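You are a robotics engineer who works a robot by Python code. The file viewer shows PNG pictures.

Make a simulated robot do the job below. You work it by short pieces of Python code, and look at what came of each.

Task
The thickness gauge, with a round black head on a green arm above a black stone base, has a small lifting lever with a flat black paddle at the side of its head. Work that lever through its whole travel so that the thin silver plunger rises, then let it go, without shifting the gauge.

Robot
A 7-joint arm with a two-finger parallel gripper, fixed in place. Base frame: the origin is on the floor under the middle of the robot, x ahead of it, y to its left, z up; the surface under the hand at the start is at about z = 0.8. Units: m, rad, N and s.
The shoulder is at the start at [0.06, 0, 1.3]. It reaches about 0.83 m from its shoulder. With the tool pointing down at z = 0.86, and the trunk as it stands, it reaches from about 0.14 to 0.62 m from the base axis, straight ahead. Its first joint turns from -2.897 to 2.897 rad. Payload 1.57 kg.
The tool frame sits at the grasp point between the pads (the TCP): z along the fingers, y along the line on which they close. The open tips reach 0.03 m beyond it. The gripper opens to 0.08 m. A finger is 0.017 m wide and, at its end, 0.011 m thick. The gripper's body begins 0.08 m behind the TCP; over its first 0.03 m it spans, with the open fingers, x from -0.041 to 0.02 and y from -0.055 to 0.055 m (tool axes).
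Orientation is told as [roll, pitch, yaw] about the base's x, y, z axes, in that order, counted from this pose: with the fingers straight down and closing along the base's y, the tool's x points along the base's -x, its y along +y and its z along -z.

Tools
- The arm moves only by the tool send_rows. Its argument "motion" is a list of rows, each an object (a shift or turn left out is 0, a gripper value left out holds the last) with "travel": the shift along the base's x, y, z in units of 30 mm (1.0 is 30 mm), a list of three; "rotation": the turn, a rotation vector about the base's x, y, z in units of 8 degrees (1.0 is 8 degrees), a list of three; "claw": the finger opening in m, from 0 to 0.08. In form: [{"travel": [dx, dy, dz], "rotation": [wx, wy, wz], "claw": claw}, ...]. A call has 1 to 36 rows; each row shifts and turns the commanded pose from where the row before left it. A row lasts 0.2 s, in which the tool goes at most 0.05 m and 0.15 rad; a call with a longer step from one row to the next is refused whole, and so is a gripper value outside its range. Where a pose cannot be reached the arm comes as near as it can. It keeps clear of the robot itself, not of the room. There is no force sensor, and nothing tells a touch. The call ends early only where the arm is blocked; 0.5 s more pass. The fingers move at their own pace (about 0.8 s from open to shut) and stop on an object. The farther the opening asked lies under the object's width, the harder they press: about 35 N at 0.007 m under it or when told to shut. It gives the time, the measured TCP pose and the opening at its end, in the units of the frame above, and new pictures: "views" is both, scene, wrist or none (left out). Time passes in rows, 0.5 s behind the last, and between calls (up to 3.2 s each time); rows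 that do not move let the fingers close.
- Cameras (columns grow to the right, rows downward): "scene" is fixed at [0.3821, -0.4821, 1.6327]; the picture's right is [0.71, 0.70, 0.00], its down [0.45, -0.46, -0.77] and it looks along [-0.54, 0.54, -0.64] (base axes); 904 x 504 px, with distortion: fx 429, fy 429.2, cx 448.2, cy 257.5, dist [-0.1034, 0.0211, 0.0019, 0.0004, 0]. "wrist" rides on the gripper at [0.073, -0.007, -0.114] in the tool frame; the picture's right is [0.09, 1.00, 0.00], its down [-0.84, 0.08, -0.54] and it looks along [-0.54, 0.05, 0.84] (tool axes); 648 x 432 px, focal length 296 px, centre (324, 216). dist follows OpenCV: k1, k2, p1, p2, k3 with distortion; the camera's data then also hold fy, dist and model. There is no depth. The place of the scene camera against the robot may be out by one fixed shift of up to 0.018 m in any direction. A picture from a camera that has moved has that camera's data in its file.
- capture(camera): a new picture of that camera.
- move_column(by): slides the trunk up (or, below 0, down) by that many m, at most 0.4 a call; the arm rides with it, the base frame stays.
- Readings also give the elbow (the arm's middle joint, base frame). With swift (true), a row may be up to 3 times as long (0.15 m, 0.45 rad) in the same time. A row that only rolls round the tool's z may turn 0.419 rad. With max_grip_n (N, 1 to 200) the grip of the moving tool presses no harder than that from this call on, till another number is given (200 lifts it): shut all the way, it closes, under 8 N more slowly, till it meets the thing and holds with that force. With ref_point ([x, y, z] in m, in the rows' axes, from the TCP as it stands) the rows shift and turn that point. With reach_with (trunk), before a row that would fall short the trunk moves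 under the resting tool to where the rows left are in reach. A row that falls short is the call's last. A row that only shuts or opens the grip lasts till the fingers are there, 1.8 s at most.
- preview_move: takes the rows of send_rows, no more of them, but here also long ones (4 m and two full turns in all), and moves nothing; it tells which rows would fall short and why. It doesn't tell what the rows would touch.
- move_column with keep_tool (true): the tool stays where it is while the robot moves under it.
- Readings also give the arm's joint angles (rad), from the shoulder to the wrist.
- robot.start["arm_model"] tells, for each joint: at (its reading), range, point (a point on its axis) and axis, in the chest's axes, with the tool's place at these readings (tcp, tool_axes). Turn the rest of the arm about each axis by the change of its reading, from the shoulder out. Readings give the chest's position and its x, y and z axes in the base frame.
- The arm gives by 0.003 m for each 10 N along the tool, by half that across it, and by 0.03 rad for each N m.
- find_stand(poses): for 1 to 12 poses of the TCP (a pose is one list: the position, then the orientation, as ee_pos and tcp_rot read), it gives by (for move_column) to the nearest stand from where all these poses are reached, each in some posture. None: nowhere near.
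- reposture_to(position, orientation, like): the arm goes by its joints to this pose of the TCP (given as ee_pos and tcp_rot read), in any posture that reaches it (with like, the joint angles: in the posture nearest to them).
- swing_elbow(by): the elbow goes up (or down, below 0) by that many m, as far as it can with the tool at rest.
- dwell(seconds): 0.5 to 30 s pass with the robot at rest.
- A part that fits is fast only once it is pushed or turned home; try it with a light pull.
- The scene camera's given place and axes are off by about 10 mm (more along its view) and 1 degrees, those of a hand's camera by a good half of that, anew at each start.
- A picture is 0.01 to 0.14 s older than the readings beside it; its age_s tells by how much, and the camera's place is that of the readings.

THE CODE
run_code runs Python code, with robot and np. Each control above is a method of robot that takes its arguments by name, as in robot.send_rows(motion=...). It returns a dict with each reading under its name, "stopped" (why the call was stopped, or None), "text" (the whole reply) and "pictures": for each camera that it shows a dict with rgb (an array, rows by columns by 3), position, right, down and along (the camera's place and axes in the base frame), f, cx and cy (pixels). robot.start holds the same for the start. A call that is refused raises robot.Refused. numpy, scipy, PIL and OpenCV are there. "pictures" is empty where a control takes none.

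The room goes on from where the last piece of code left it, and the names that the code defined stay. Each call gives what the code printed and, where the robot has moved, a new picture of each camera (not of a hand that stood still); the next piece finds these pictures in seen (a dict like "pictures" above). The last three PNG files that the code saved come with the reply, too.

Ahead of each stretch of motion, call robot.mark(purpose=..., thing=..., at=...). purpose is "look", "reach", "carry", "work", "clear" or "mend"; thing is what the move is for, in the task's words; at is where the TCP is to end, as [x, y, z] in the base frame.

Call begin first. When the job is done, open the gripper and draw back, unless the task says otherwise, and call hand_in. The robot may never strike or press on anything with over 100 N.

Request:
begin()

```text
The code runs in /workdir/runs/start0.
time: 0.0
ee_pos: [0.2002, 0.4379, 1.1733]
tcp_rot: [-0.001, -0.001, 0.001]
finger_gap: 0.0799
joint angles: [-1.965, 1.443, 1.126, 1.555, -1.422, -2.011, 0.473]
elbow: [-0.0327, 0.2873, 1.2749]
trunk travel left (down, up): [-0.675, 0.315]
chest position: [0.0005, -0.0001, 1.3]
chest axes: [[1.0, 0.0, 0.0], [0.0, 1.0, 0.0], [0.0, 0.0, 1.0]]
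at 0 s; pictures: scene, wrist
```

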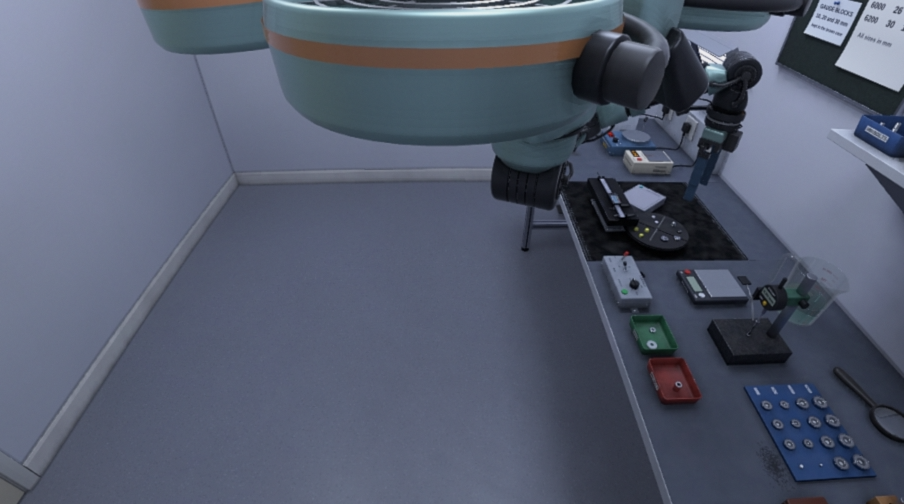

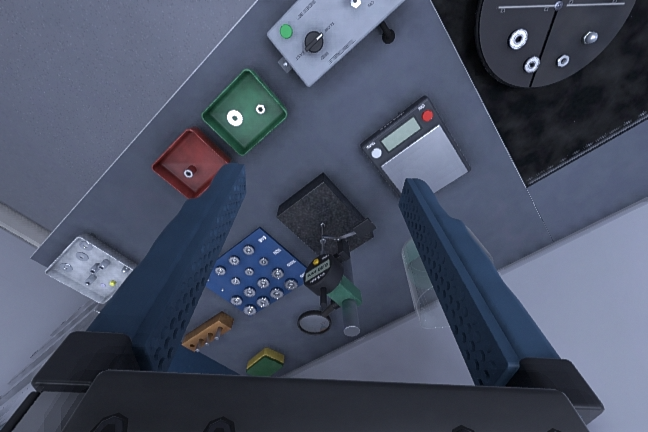

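```python
from PIL import Image
import cv2, json
S=robot.start
print(S.keys())
for k,v in S.items():
    if k not in('pictures',): print(k, v)
for k,p in S['pictures'].items():
    print(k,{a:b for a,b in p.items() if a!='rgb'})
def crop(p,box,s,name):
    im=Image.fromarray(p['rgb'] if isinstance(p,dict) else p).crop(box)
    im=im.resize((im.width*s,im.height*s),Image.BICUBIC); im.save(name)
P0=S['pictures']
crop(P0['scene'],(690,240,860,380),6,'a.png')
crop(P0['wrist'],(260,160,400,350),6,'b.png')
```

```text
dict_keys(['stopped', 'text', 'time', 'ee_pos', 'tcp_rot', 'finger_gap', 'joint angles', 'elbow', 'trunk travel left (down, up)', 'chest position', 'chest axes', 'pictures', 'arm_model'])
stopped None
text time: 0.0
ee_pos: [0.2002, 0.4379, 1.1733]
tcp_rot: [-0.001, -0.001, 0.001]
finger_gap: 0.0799
joint angles: [-1.965, 1.443, 1.126, 1.555, -1.422, -2.011, 0.473]
elbow: [-0.0327, 0.2873, 1.2749]
trunk travel left (down, up): [-0.675, 0.315]
chest position: [0.0005, -0.0001, 1.3]
chest axes: [[1.0, 0.0, 0.0], [0.0, 1.0, 0.0], [0.0, 0.0, 1.0]]
time 0.0
ee_pos [0.2002, 0.4379, 1.1733]
tcp_rot [-0.001, -0.001, 0.001]
finger_gap 0.0799
joint angles [-1.965, 1.443, 1.126, 1.555, -1.422, -2.011, 0.473]
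elbow [-0.0327, 0.2873, 1.2749]
trunk travel left (down, up) [-0.675, 0.315]
chest position [0.0005, -0.0001, 1.3]
chest axes [[1.0, 0.0, 0.0], [0.0, 1.0, 0.0], [0.0, 0.0, 1.0]]
arm_model {'at': [-1.96542, 1.44356, 1.12574, 1.55526, -1.42244, -2.0101, 0.47229], 'range': [[-2.86234, 2.86234], [-1.15192, 2.16421], [-2.56563, 2.56563], [0.03491, 2.56563], [-2.86234, 2.86234], [-2.00713, 2.00713], [-3.00197, 3.00197]], 'point': [[0.06, 0.0, 0.09], [0.06, 0.0, 0.0], [0.0257, 0.0824, -0.0114], [-0.0298, 0.2867, -0.0251], [0.0356, 0.3537, 0.0116], [0.2001, 0.4377, 0.0983], [0.2001, 0.4377, 0.0283]], 'axis': [[0.0, 0.0, -1.0], [0.9231, 0.3845, 0.0], [-0.3814, 0.9157, -0.1269], [0.4415, 0.0598, -0.8953], [0.8062, 0.4116, 0.4251], [0.4548, -0.8906, -0.0003], [-0.0003, 0.0002, -1.0]], 'slides': [False, False, False, False, False, False, False], 'tcp': [0.2, 0.4377, -0.1267], 'tool_axes': [[-1.0, 0.0002, 0.0003], [0.0002, 1.0, 0.0002], [-0.0003, 0.0002, -1.0]]}
scene {'position': array([ 0.3821, -0.4821,  1.6327]), 'right': array([0.7099, 0.7043, 0.    ]), 'down': array([ 0.4533, -0.4569, -0.7654]), 'along': array([-0.5391,  0.5433, -0.6436]), 'f': 429.0, 'cx': 448.2, 'cy': 257.5, 'fy': 429.2, 'dist': array([-0.1034,  0.0211,  0.0019,  0.0004,  0.    ]), 'model': 'radial', 'age_s': 0.063}
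wrist {'position': array([0.1273, 0.4311, 1.2876]), 'right': array([-9.290e-02,  9.957e-01, -8.000e-04]), 'down': array([0.8367, 0.0785, 0.542 ]), 'along': array([ 0.5398,  0.0497, -0.8404]), 'f': 296.0, 'cx': 324.0, 'cy': 216.0, 'age_s': 0.025}
at 0 s; pictures: a.png, b.png
```

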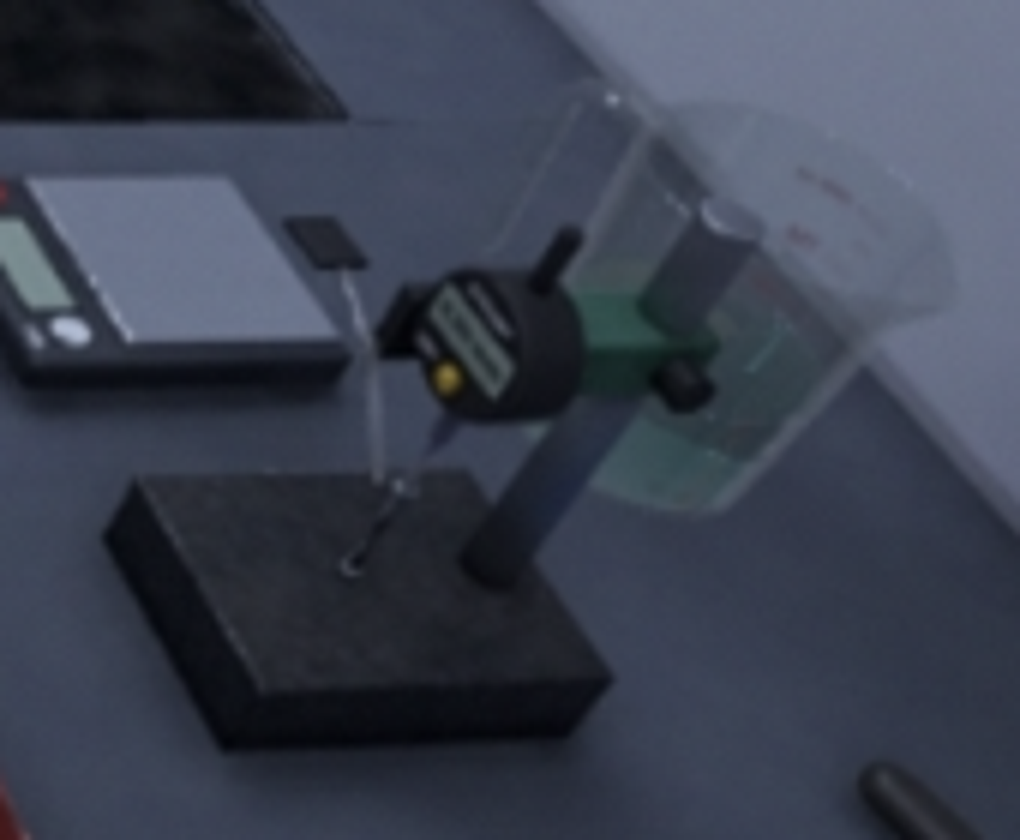

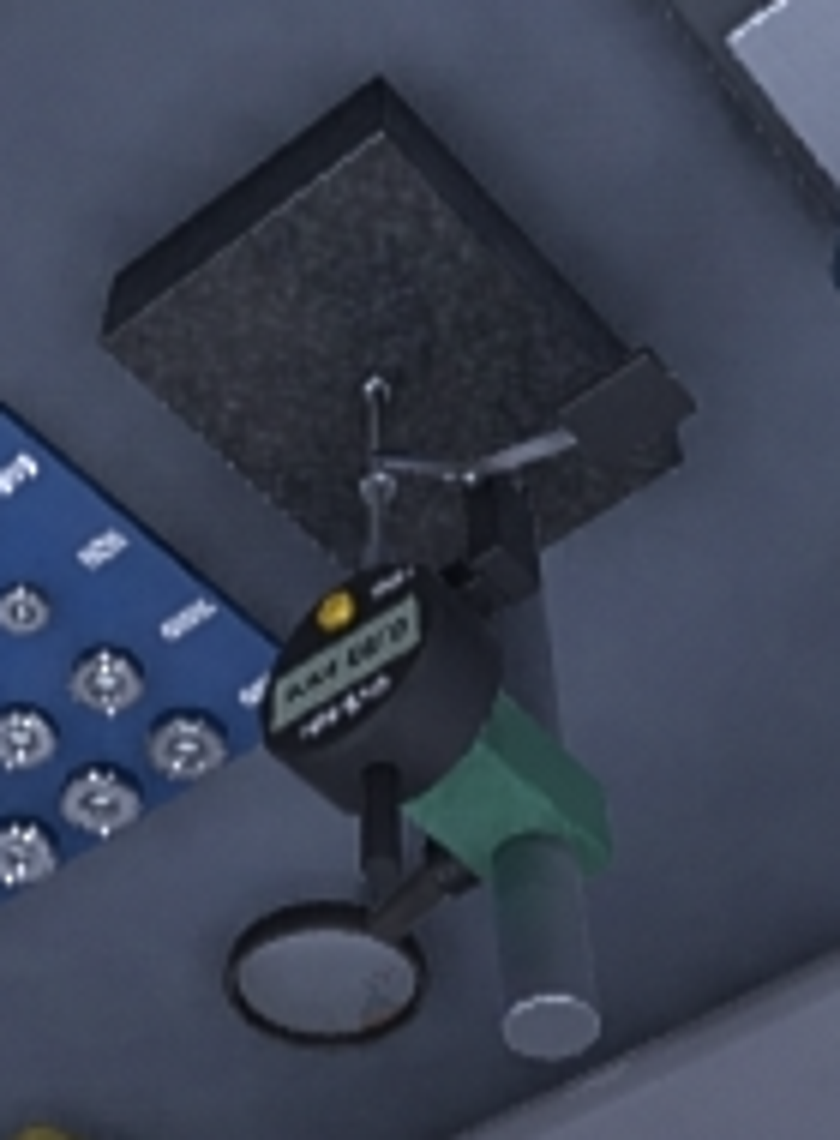

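```python
def ray(p,u,v):
    fy=p.get('fy',p['f'])
    if 'dist' in p:
        K=np.array([[p['f'],0,p['cx']],[0,fy,p['cy']],[0,0,1]])
        x,y=cv2.undistortPoints(np.array([[[u,v]]],float),K,np.array(p['dist']))[0,0]
    else: x,y=(u-p['cx'])/p['f'],(v-p['cy'])/fy
    d=x*np.array(p['right'])+y*np.array(p['down'])+np.array(p['along'])
    return np.array(p['position']),d/np.linalg.norm(d)
def tri(*obs):
    A=np.zeros((3,3));b=np.zeros(3);R=[ray(*o) for o in obs]
    for o,d in R:
        M=np.eye(3)-np.outer(d,d);A+=M;b+=M@o
    X=np.linalg.solve(A,b)
    return X,[np.linalg.norm(np.cross(X-o,d)) for o,d in R]
def proj(p,X):
    d=np.array(X)-p['position'];c=np.array([d@p['right'],d@p['down'],d@p['along']])
    fy=p.get('fy',p['f'])
    K=np.array([[p['f'],0,p['cx']],[0,fy,p['cy']],[0,0,1]])
    return cv2.projectPoints(c[None],np.zeros(3),np.zeros(3),K,np.array(p.get('dist',np.zeros(5))))[0][0,0]
def onz(p,u,v,z):
    o,d=ray(p,u,v);return o+d*(z-o[2])/d[2]
np.set_printoptions(precision=4,suppress=True)
sc=lambda x,y:(P0['scene'],690+x/6-.5,240+y/6-.5)
wr=lambda x,y:(P0['wrist'],260+x/6-.5,160+y/6-.5)
pts={'tip':((351,568),(375,388)),'yellow':((447,378),(335,610)),'coltop':((732,220),(551,1027)),
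'paddle':((325,242),(628,412)),'collar':((402,486),(377,487)),'baseFL':((137,477),(383,132)),'baseFR':((262,693),(103,340)),'baseBL':((468,470),(682,460)),'baseFLb':((104,537),(380,76)),'levpad':((345,270),(572,437)),'pivot':((368,355),(470,476)),'captop':((571,235),(380,880))}
for k,(a,b) in pts.items():
    X,e=tri(sc(*a),wr(*b));print(k,X,np.round(e,4))
crop(P0['scene'],(725,262,815,345),12,'a.png')
crop(P0['wrist'],(300,205,385,300),11,'b.png')
```

```text
tip [0.4369 0.4609 0.8597] [0.0156 0.0156]
yellow [0.429  0.4511 0.9674] [0.015 0.015]
coltop [0.4841 0.5073 1.0414] [0.0148 0.0148]
paddle [0.3703 0.5146 0.9569] [0.0144 0.0144]
collar [0.4367 0.4616 0.9066] [0.0148 0.0148]
baseFL [0.3531 0.4548 0.8571] [0.0144 0.0144]
baseFR [0.4304 0.379  0.8535] [0.0146 0.0146]
baseBL [0.4598 0.5592 0.8539] [0.0165 0.0165]
baseFLb [0.3532 0.4538 0.8213] [0.0147 0.0147]
levpad [0.3808 0.5034 0.9557] [0.0155 0.0155]
pivot [0.4039 0.482  0.9407] [0.0139 0.0139]
captop [0.4405 0.4632 1.0375] [0.0133 0.0133]
at 0 s; pictures: a.png, b.png
```

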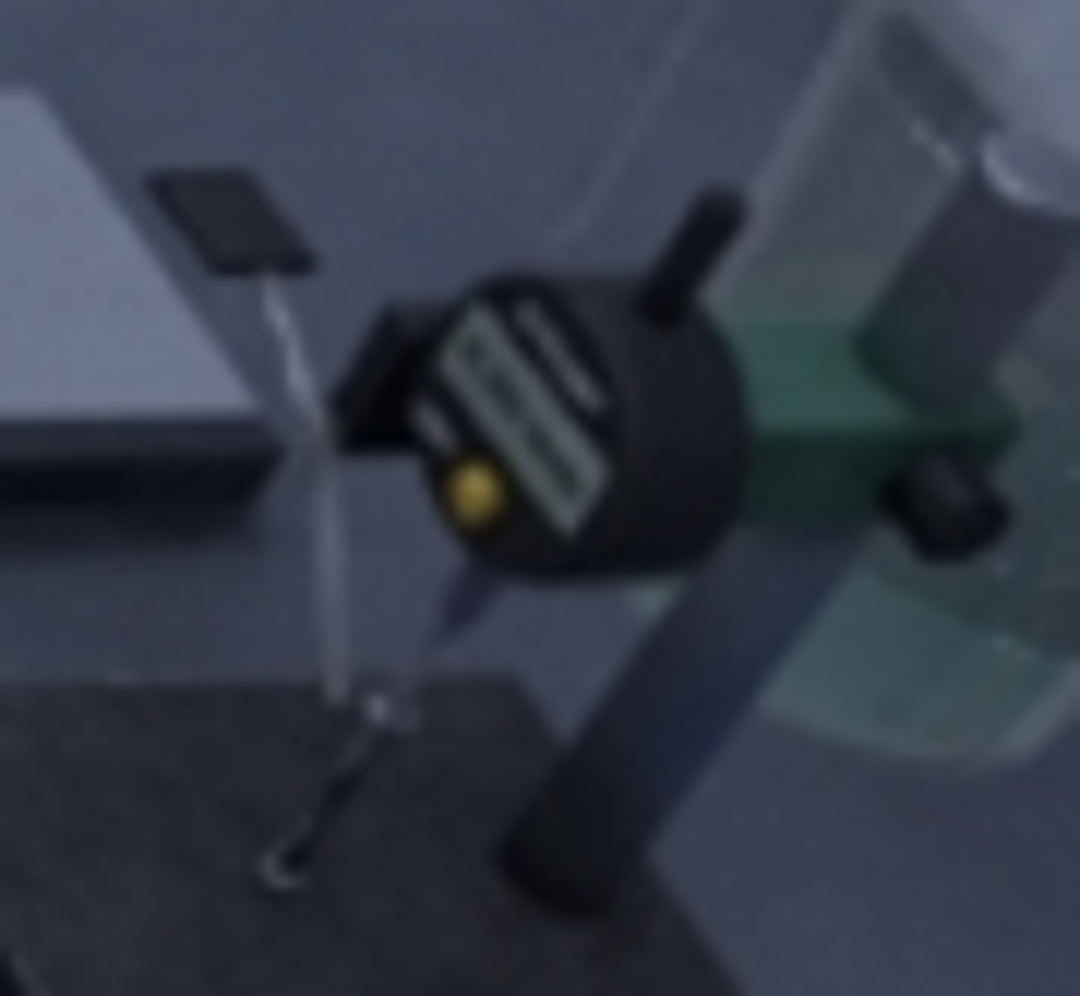

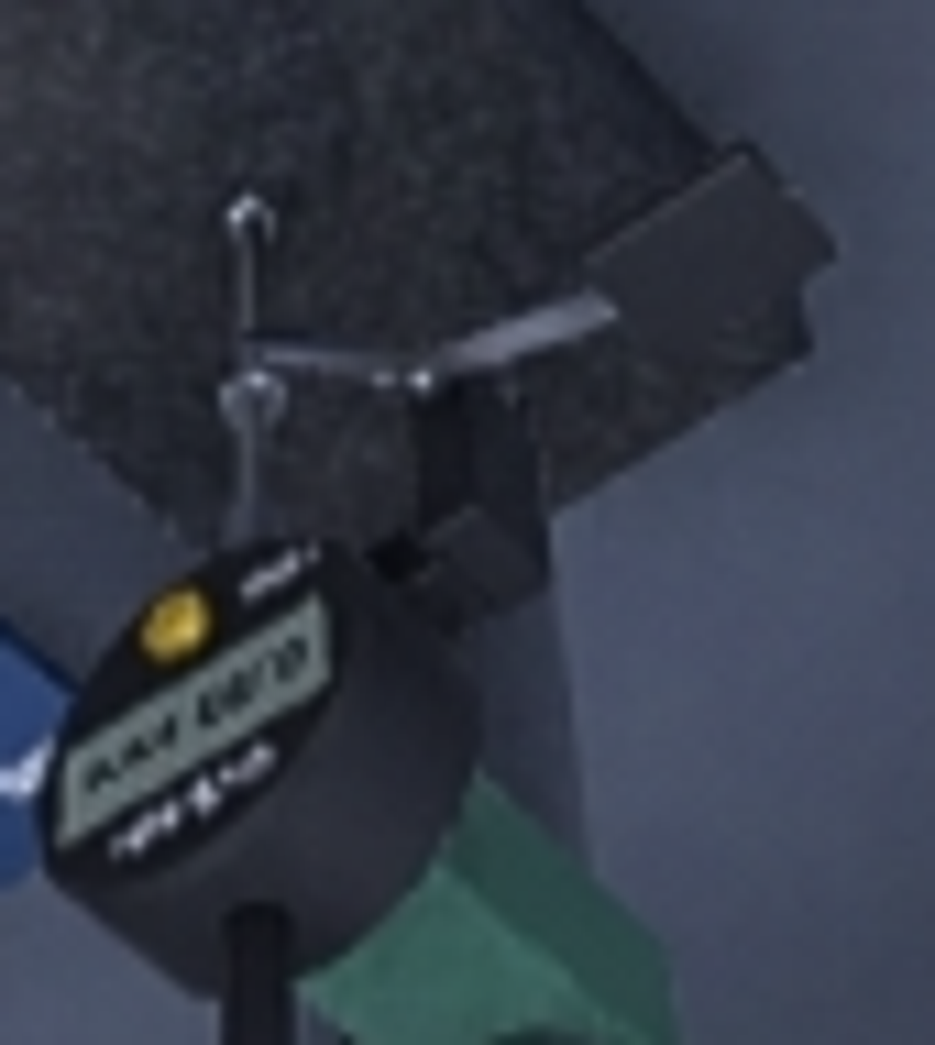

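```python
def gam(a,g=0.7): return (255*(a/255.)**g).astype(np.uint8)
crop(gam(P0['scene']['rgb']),(660,110,760,220),9,'a.png')
crop(gam(P0['scene']['rgb']),(580,170,904,504),4,'b.png')
crop(gam(P0['wrist']['rgb']),(0,0,648,432),2,'c.png')
for s in(-1,1):
    print(proj(P0['scene'],np.array(S['ee_pos'])+[0,s*0.045,-0.03]),proj(P0['wrist'],np.array(S['ee_pos'])+[0,s*0.04,-0.03]))
```

```text
[676.2971 207.3362] [250.0532 179.0931]
[691.2793 192.0965] [396.5559 191.4016]
at 0 s; pictures: a.png, b.png, c.png
```

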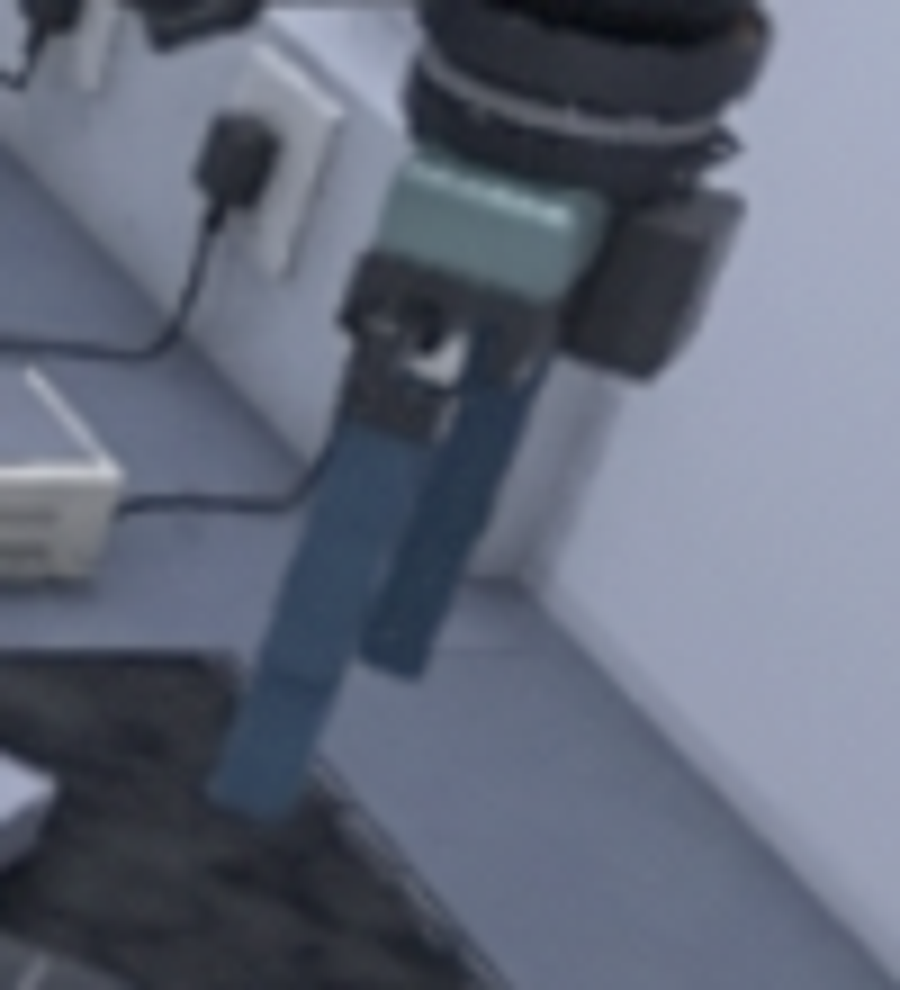

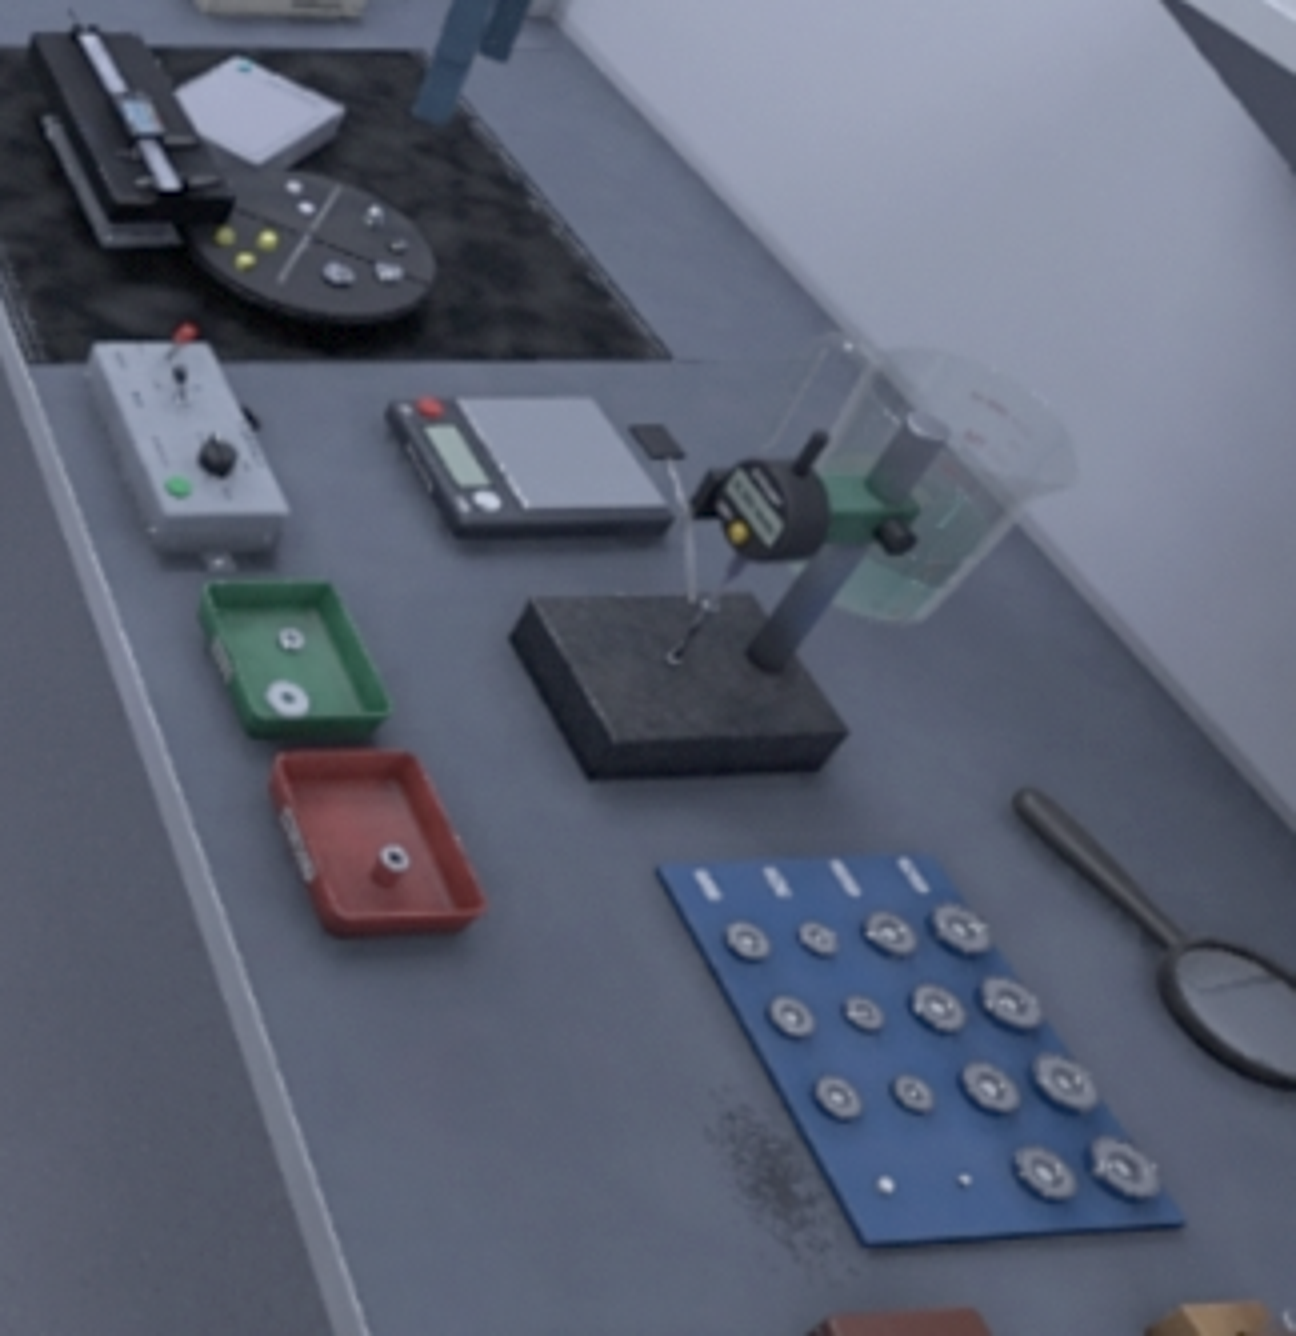

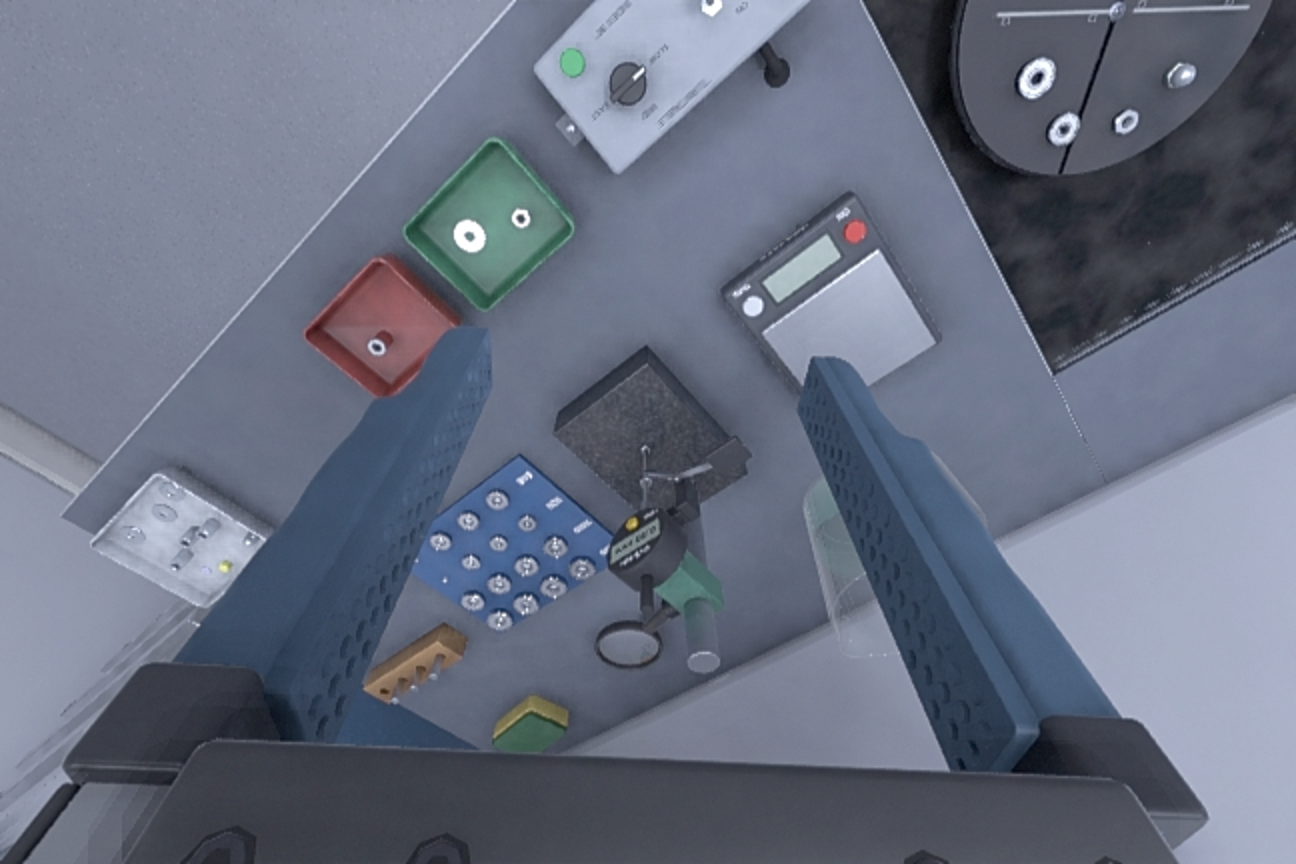

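```python
from scipy.optimize import least_squares
from scipy.spatial.transform import Rotation as Rot
R0=np.diag([-1.,1,-1])
def toolR(rpy): return Rot.from_euler('xyz',rpy).as_matrix()@R0
def corr(p,x,Rt=None):
    q=dict(p);dp,dr=x[:3],x[3:]
    if Rt is not None: dp=Rt@dp;dr=Rt@dr
    R=Rot.from_rotvec(dr).as_matrix()
    q['position']=p['position']+dp
    for k in('right','down','along'):q[k]=R@p[k]
    return q
s4=lambda x,y:(580+x/4-.5,170+y/4-.5); w2=lambda x,y:(x/2-.5,y/2-.5)
C={k:(sc(*a)[1:],wr(*b)[1:]) for k,(a,b) in pts.items()}
for k,a,b in [('green',(179,487),(572,62)),('washer',(287,698),(469,236)),('nut',(291,638),(521,217)),('spacer',(394,858),(377,347)),('red',(431,407),(855,232)),('white',(486,501),(753,306)),('matc',(673,359),(1054,375)),('blue',(657,867),(521,455)),('b1',(748,940),(497,499)),('b2',(791,1016),(468,521)),('b3',(838,1097),(440,541)),('b4',(1124,1167),(500,620)),('b5',(961,928),(582,568)),('pin',(965,1180),(445,580)),('w1',(339,272),(1036,77)),('w2',(388,271),(1064,129)),('w3',(399,245),(1126,121)),('pan',(459,399),(879,250)),('pan2',(528,507),(763,333)),('pan3',(591,399),(937,341))]:
    C[k]=(s4(*a),w2(*b))
T0=np.array(S['ee_pos']);Rt0=toolR(S['tcp_rot'])
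fs=[((0,-.051,.03),(687.3,199.3)),((0,.04,.03),(702.8,183.7))]
fw=[((.0085,-.04,.03),w2(487,329)),((-.0085,-.04,.03),w2(493,385)),((.0085,.04,.03),w2(812,357)),((-.0085,.04,.03),w2(798,408))]
keys=list(C)
X0=np.array([tri((P0['scene'],*C[k][0]),(P0['wrist'],*C[k][1]))[0] for k in keys])
def res(x):
    s=corr(P0['scene'],x[:6]);w=corr(P0['wrist'],x[6:12],Rt0);X=x[12:].reshape(-1,3);r=[]
    for k,Xi in zip(keys,X): r+=[(proj(s,Xi)-C[k][0])/.5,(proj(w,Xi)-C[k][1])/.5]
    for a,b in fs:r.append((proj(s,T0+Rt0@a)-b)/.7)
    for a,b in fw:r.append((proj(w,T0+Rt0@a)-b)/2)
    r+=[x[:3]/.01,x[3:6]/.015,x[6:9]/.004,x[9:12]/.008]
    D=dict(zip(keys,X))
    r.append(np.array([D['matc'][2]-D['baseFLb'][2],D['blue'][2]-D['baseFLb'][2]-.002,D['baseFL'][2]-D['baseFR'][2],D['baseFL'][2]-D['baseBL'][2]])/.002)
    return np.concatenate(r)
o=least_squares(res,np.r_[np.zeros(12),X0.ravel()],loss='soft_l1')
print(o.cost,o.x[:6],o.x[6:12]);XB=dict(zip(keys,o.x[12:].reshape(-1,3)));xc=o.x[:12].copy()
for i,k in enumerate(keys):print(k,XB[k],o.fun[4*i:4*i+4].round(1))
print(o.fun[4*len(keys):].round(1))
```

```text
14.540361174633457 [-0.0059 -0.0002 -0.0166 -0.0125  0.0082  0.0036] [-0.0029 -0.0001  0.007  -0.0007 -0.0021 -0.0013]
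tip [0.4327 0.4559 0.8399] [-0.4  0.1  0.1  0.3]
yellow [0.4242 0.4459 0.9498] [-0.2  0.1  0.1  0.2]
coltop [0.4767 0.5012 1.0262] [ 0.1 -0.1 -0.  -0.1]
paddle [0.3662 0.5103 0.9378] [ 0.7 -0.2 -0.1 -0.4]
collar [0.4323 0.4566 0.8881] [ 0.4 -0.1 -0.1 -0.3]
baseFL [0.3496 0.4505 0.8345] [ 0.1  0.2  0.  -0.2]
baseFR [0.4266 0.3733 0.8342] [ 0.1 -0.1 -0.1 -0. ]
baseBL [0.4548 0.5545 0.8344] [-0.5  0.1  0.1  0.4]
baseFLb [0.3496 0.4495 0.7982] [-0.1 -0.   0.   0.1]
levpad [0.3763 0.4988 0.9364] [-0.7  0.2  0.1  0.4]
pivot [0.3999 0.4773 0.9222] [ 1.5 -0.3 -0.2 -0.7]
captop [0.4352 0.4581 1.022 ] [ 2.2 -0.7 -0.3 -0.9]
green [0.1414 0.3828 0.8371] [ 0.4  0.1 -0.  -0.2]
washer [0.2665 0.3009 0.8036] [ 0.7  0.1 -0.1 -0.4]
nut [0.2474 0.3429 0.8074] [ 0.1  0.  -0.  -0.1]
spacer [0.362  0.2216 0.8206] [ 0.5  0.  -0.1 -0.4]
red [0.2305 0.5961 0.8242] [-0.  0.  0.  0.]
white [0.2953 0.5308 0.8235] [ 0.5 -0.  -0.1 -0.3]
matc [0.344  0.8228 0.7978] [-0.1 -0.2 -0.1  0.1]
blue [0.4773 0.3365 0.8007] [ 0.2  0.1  0.  -0.3]
b1 [0.529  0.3129 0.8103] [-0.6  0.1  0.2  0.6]
b2 [0.5606 0.2813 0.8107] [-0.  0.  0.  0.]
b3 [0.592  0.2495 0.8111] [-0.2  0.1  0.1  0.3]
b4 [0.7133 0.3084 0.8117] [-0.2  0.1  0.1  0.3]
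b5 [0.6191 0.4026 0.8109] [-0.6  0.2  0.2  0.8]
pin [0.6536 0.2486 0.8091] [-0.1  0.   0.   0.1]
w1 [0.1216 0.6784 0.8395] [ 0.2  0.  -0.  -0.1]
w2 [0.1485 0.7121 0.8364] [ 0.8  0.  -0.1 -0.3]
w3 [0.1402 0.7515 0.8358] [-0.1 -0.   0.   0. ]
pan [0.2419 0.6181 0.8247] [-0.3  0.   0.   0.2]
pan2 [0.3178 0.5435 0.8241] [-0.4  0.1  0.1  0.3]
pan3 [0.3126 0.6914 0.8211] [-0.9  0.2  0.1  0.5]
[-1.4 -0.1 -1.9 -0.1  1.4 -0.1  0.7  0.9 -0.6 -0.3 -0.9  1.2 -0.6 -0.
 -1.7 -0.8  0.5  0.2 -0.7 -0.   1.7 -0.1 -0.3 -0.2 -0.2  0.3  0.2  0.1]
at 0 s; pictures: none, as the robot has not moved
```

```python
def rows(dp,drot=(0,0,0),n=10,claw=None,smooth=True):
    t=np.linspace(0,1,n+1);s=(t*t*(3-2*t)) if smooth else t
    out=[]
    for d in np.diff(s):
        r={'travel':list(map(float,np.array(dp)*d/.03)),'rotation':list(map(float,np.degrees(np.array(drot,float))*d/8))}
        if claw is not None:r['claw']=claw
        out.append(r)
    return out
H=np.array([0.366,0.510,1.02])
m=rows(H-T0,(0,0,np.radians(45)),10,0.0)
print(robot.preview_move(motion=m+rows((0,0,-.09),n=4))['text'])
```

```text
would fall short: row 13 (row 13: the arm is stretched; short by 0.018 m and 0.0 rad; the last pose is in reach with the trunk moved by -0.05 m; with reach_with the robot looks for a place from which the rows are in reach)
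at 0 s; pictures: scene, wrist
```

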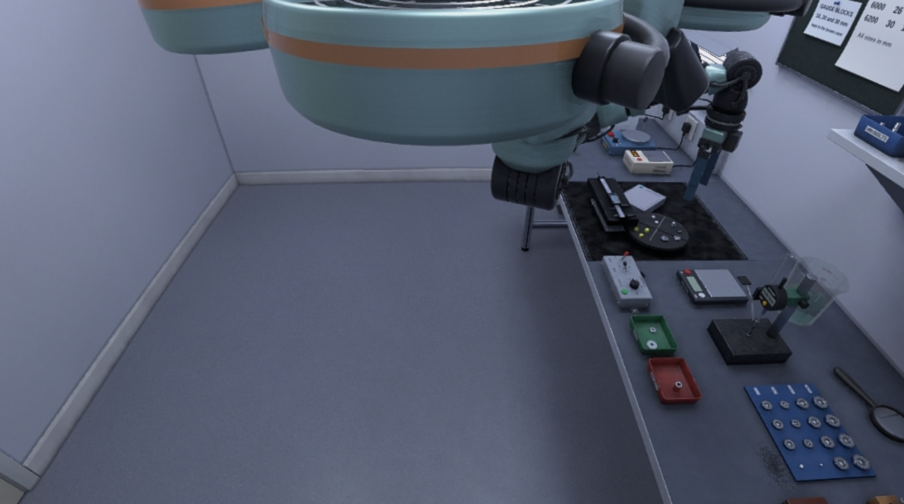

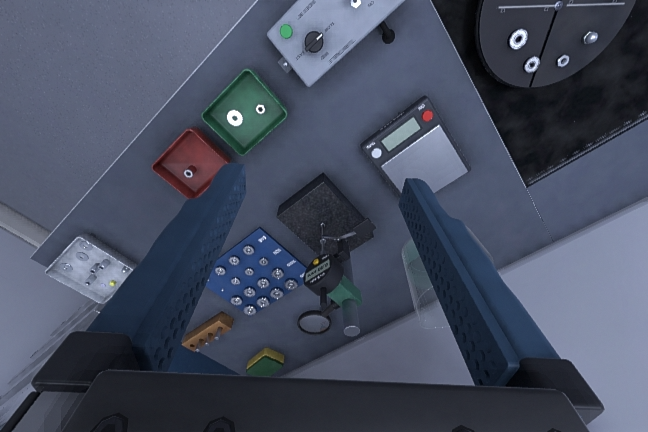

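```python
rpyH=np.radians([0,-20,45]);RH=toolR(rpyH)
edge=np.array([0.0085,0,0.03])
H=np.array([0.366,0.510,0.938+0.04])-RH@edge
rv=Rot.from_matrix(RH@Rt0.T).as_rotvec()
m=rows(H-T0,rv,10,0.0)
print(H,rv)
print(robot.preview_move(motion=m+rows((-0.005,0.005,-.08),n=4))['text'])
```

```text
[0.3644 0.5084 1.0091] [ 0.1378 -0.3294  0.7765]
every row is in reach
at 0 s; pictures: scene, wrist
```

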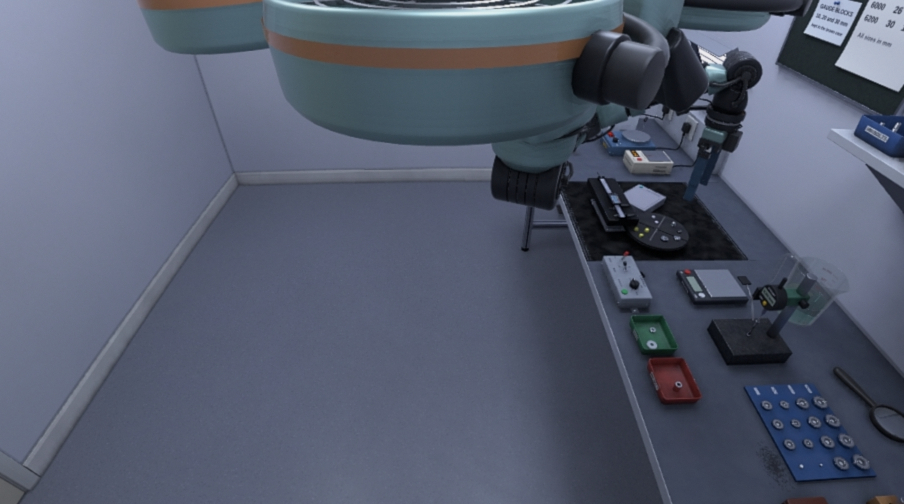

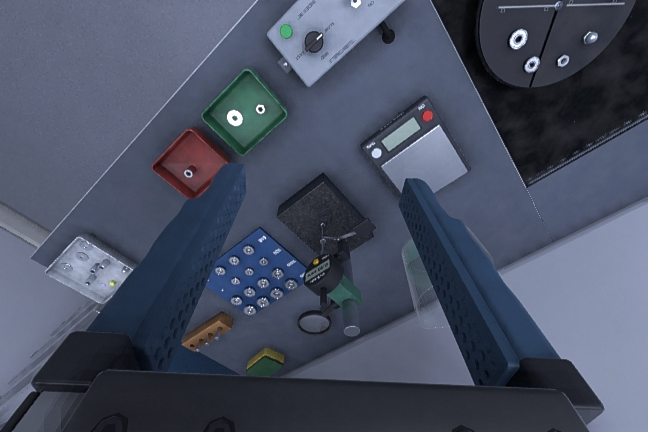

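```python
robot.mark(purpose='reach',thing='lifting lever paddle of the thickness gauge',at=H.tolist())
r1=robot.send_rows(motion=m,views='both');print(r1['text'])
P1=r1['pictures']
crop(gam(P1['wrist']['rgb']),(130,20,400,260),4,'a.png')
crop(gam(P1['scene']['rgb']),(700,220,840,370),7,'b.png')
```

```text
time: 2.4
ee_pos: [0.3644, 0.5068, 1.0058]
tcp_rot: [-0.001, -0.343, 0.782]
finger_gap: 0.0
joint angles: [-1.679, 1.244, 1.375, 1.234, -1.098, -1.309, -0.302]
elbow: [0.0569, 0.2897, 1.2086]
joints allow a turn about the tool's z of: [3.316, -2.967]
trunk travel left (down, up): [-0.675, 0.315]
chest position: [0.0006, -0.0001, 1.2997]
chest axes: [[1.0, 0.0, -0.0001], [0.0, 1.0, 0.0], [0.0001, 0.0, 1.0]]
at 2 s; pictures: scene, wrist, a.png, b.png
```

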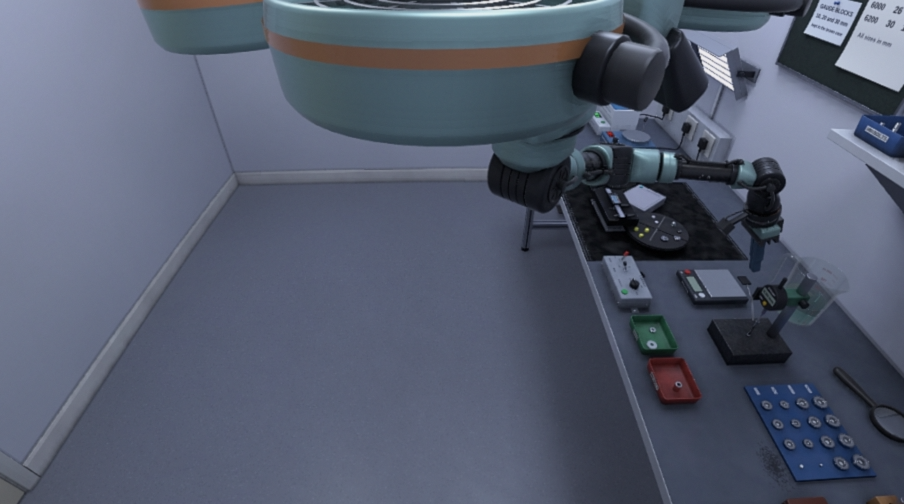

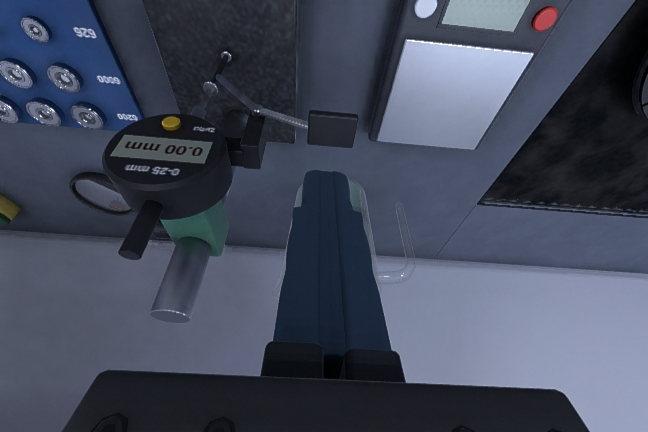

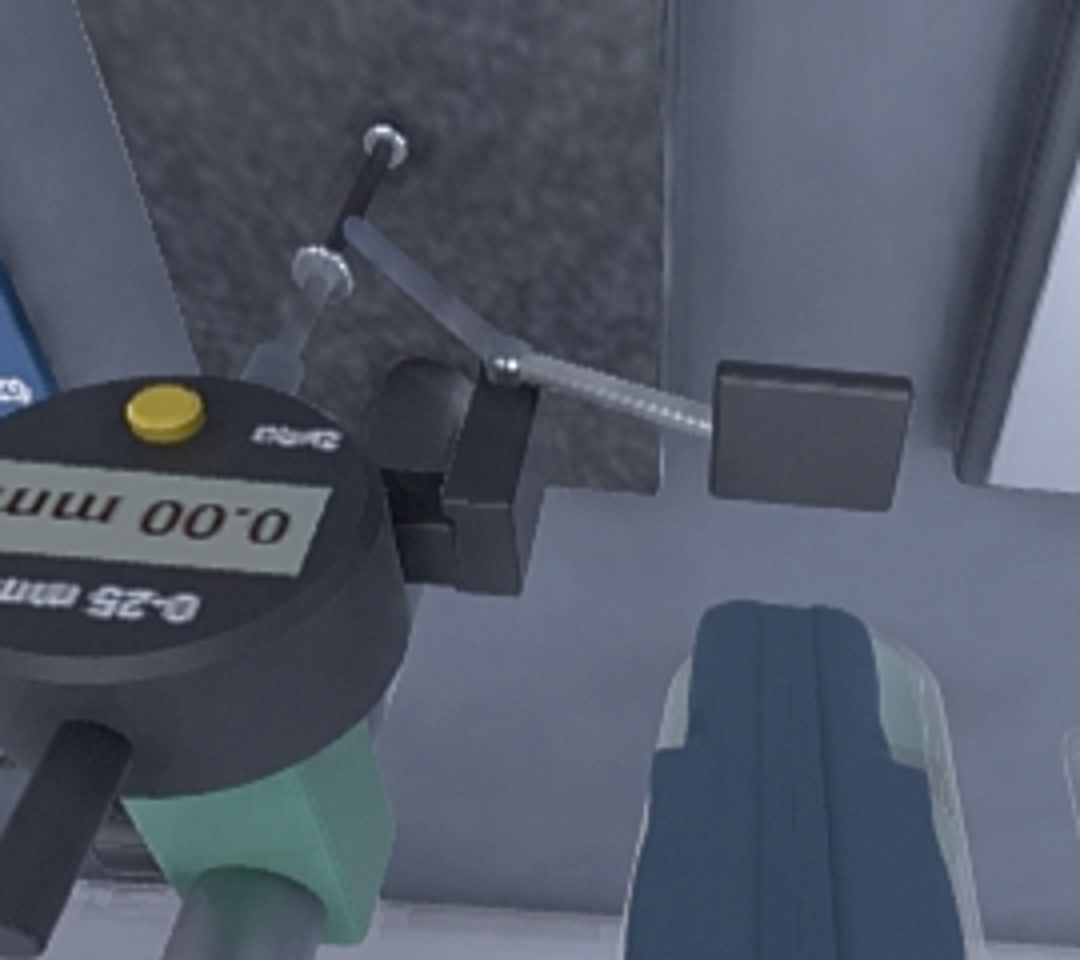

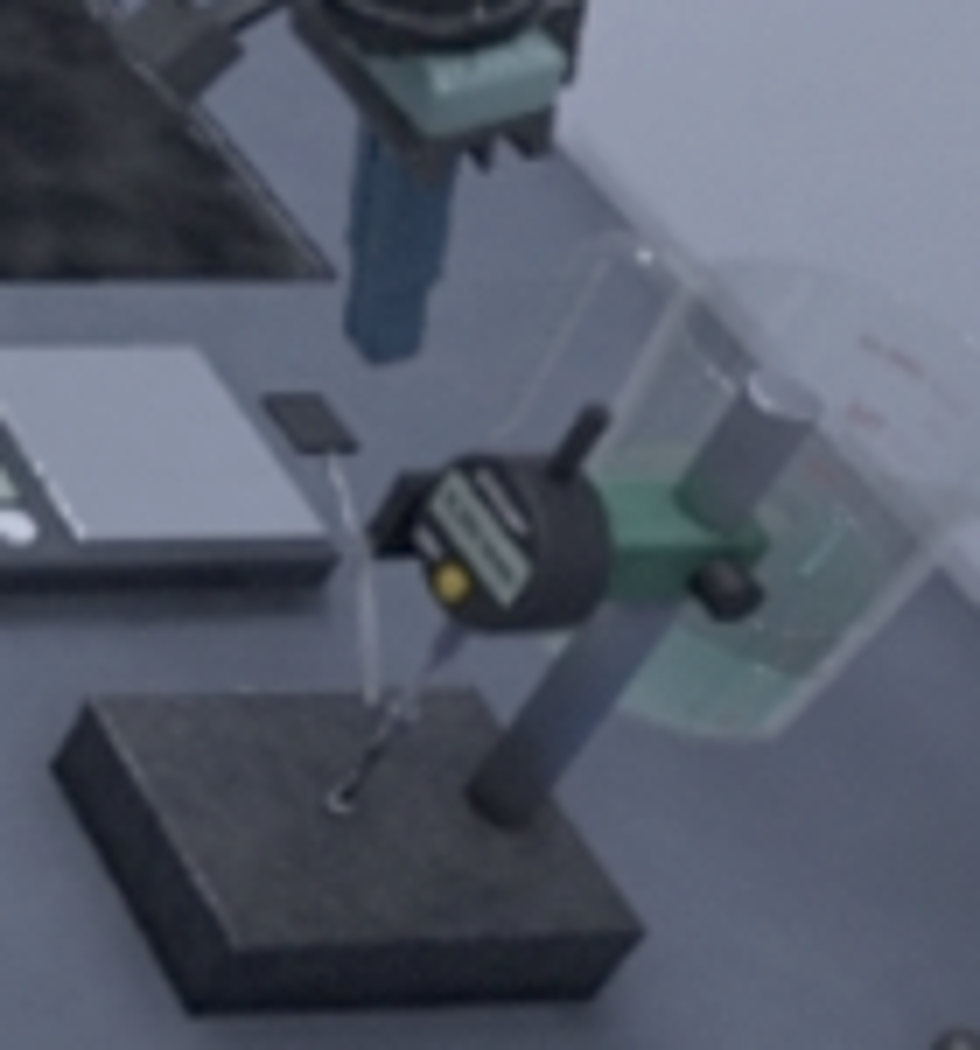

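```python
c1=robot.capture(camera='wrist');print(c1['text']);print(c1.keys())
W1=c1['pictures']['wrist'];print({a:b for a,b in W1.items() if a!='rgb'});print({a:b for a,b in P1['wrist'].items() if a!='rgb'})
S1=robot.capture(camera='scene')['pictures']['scene']
crop(gam(W1['rgb']),(190,40,380,200),6,'a.png')
crop(gam(S1['rgb']),(730,245,790,305),16,'b.png')
crop(gam(W1['rgb']),(0,0,648,432),2,'c.png')
```

```text
taken
dict_keys(['stopped', 'text', 'taken', 'pictures'])
{'position': array([0.2926, 0.427 , 1.0897]), 'right': array([-0.7631,  0.6455, -0.0305]), 'down': array([0.3749, 0.4807, 0.7927]), 'along': array([ 0.5264,  0.5935, -0.6089]), 'f': 296.0, 'cx': 324.0, 'cy': 216.0, 'age_s': 0.032}
{'position': array([0.2926, 0.427 , 1.0897]), 'right': array([-0.7631,  0.6455, -0.0305]), 'down': array([0.3749, 0.4807, 0.7927]), 'along': array([ 0.5264,  0.5935, -0.6089]), 'f': 296.0, 'cx': 324.0, 'cy': 216.0, 'age_s': 0.032}
at 2 s; pictures: a.png, b.png, c.png
```

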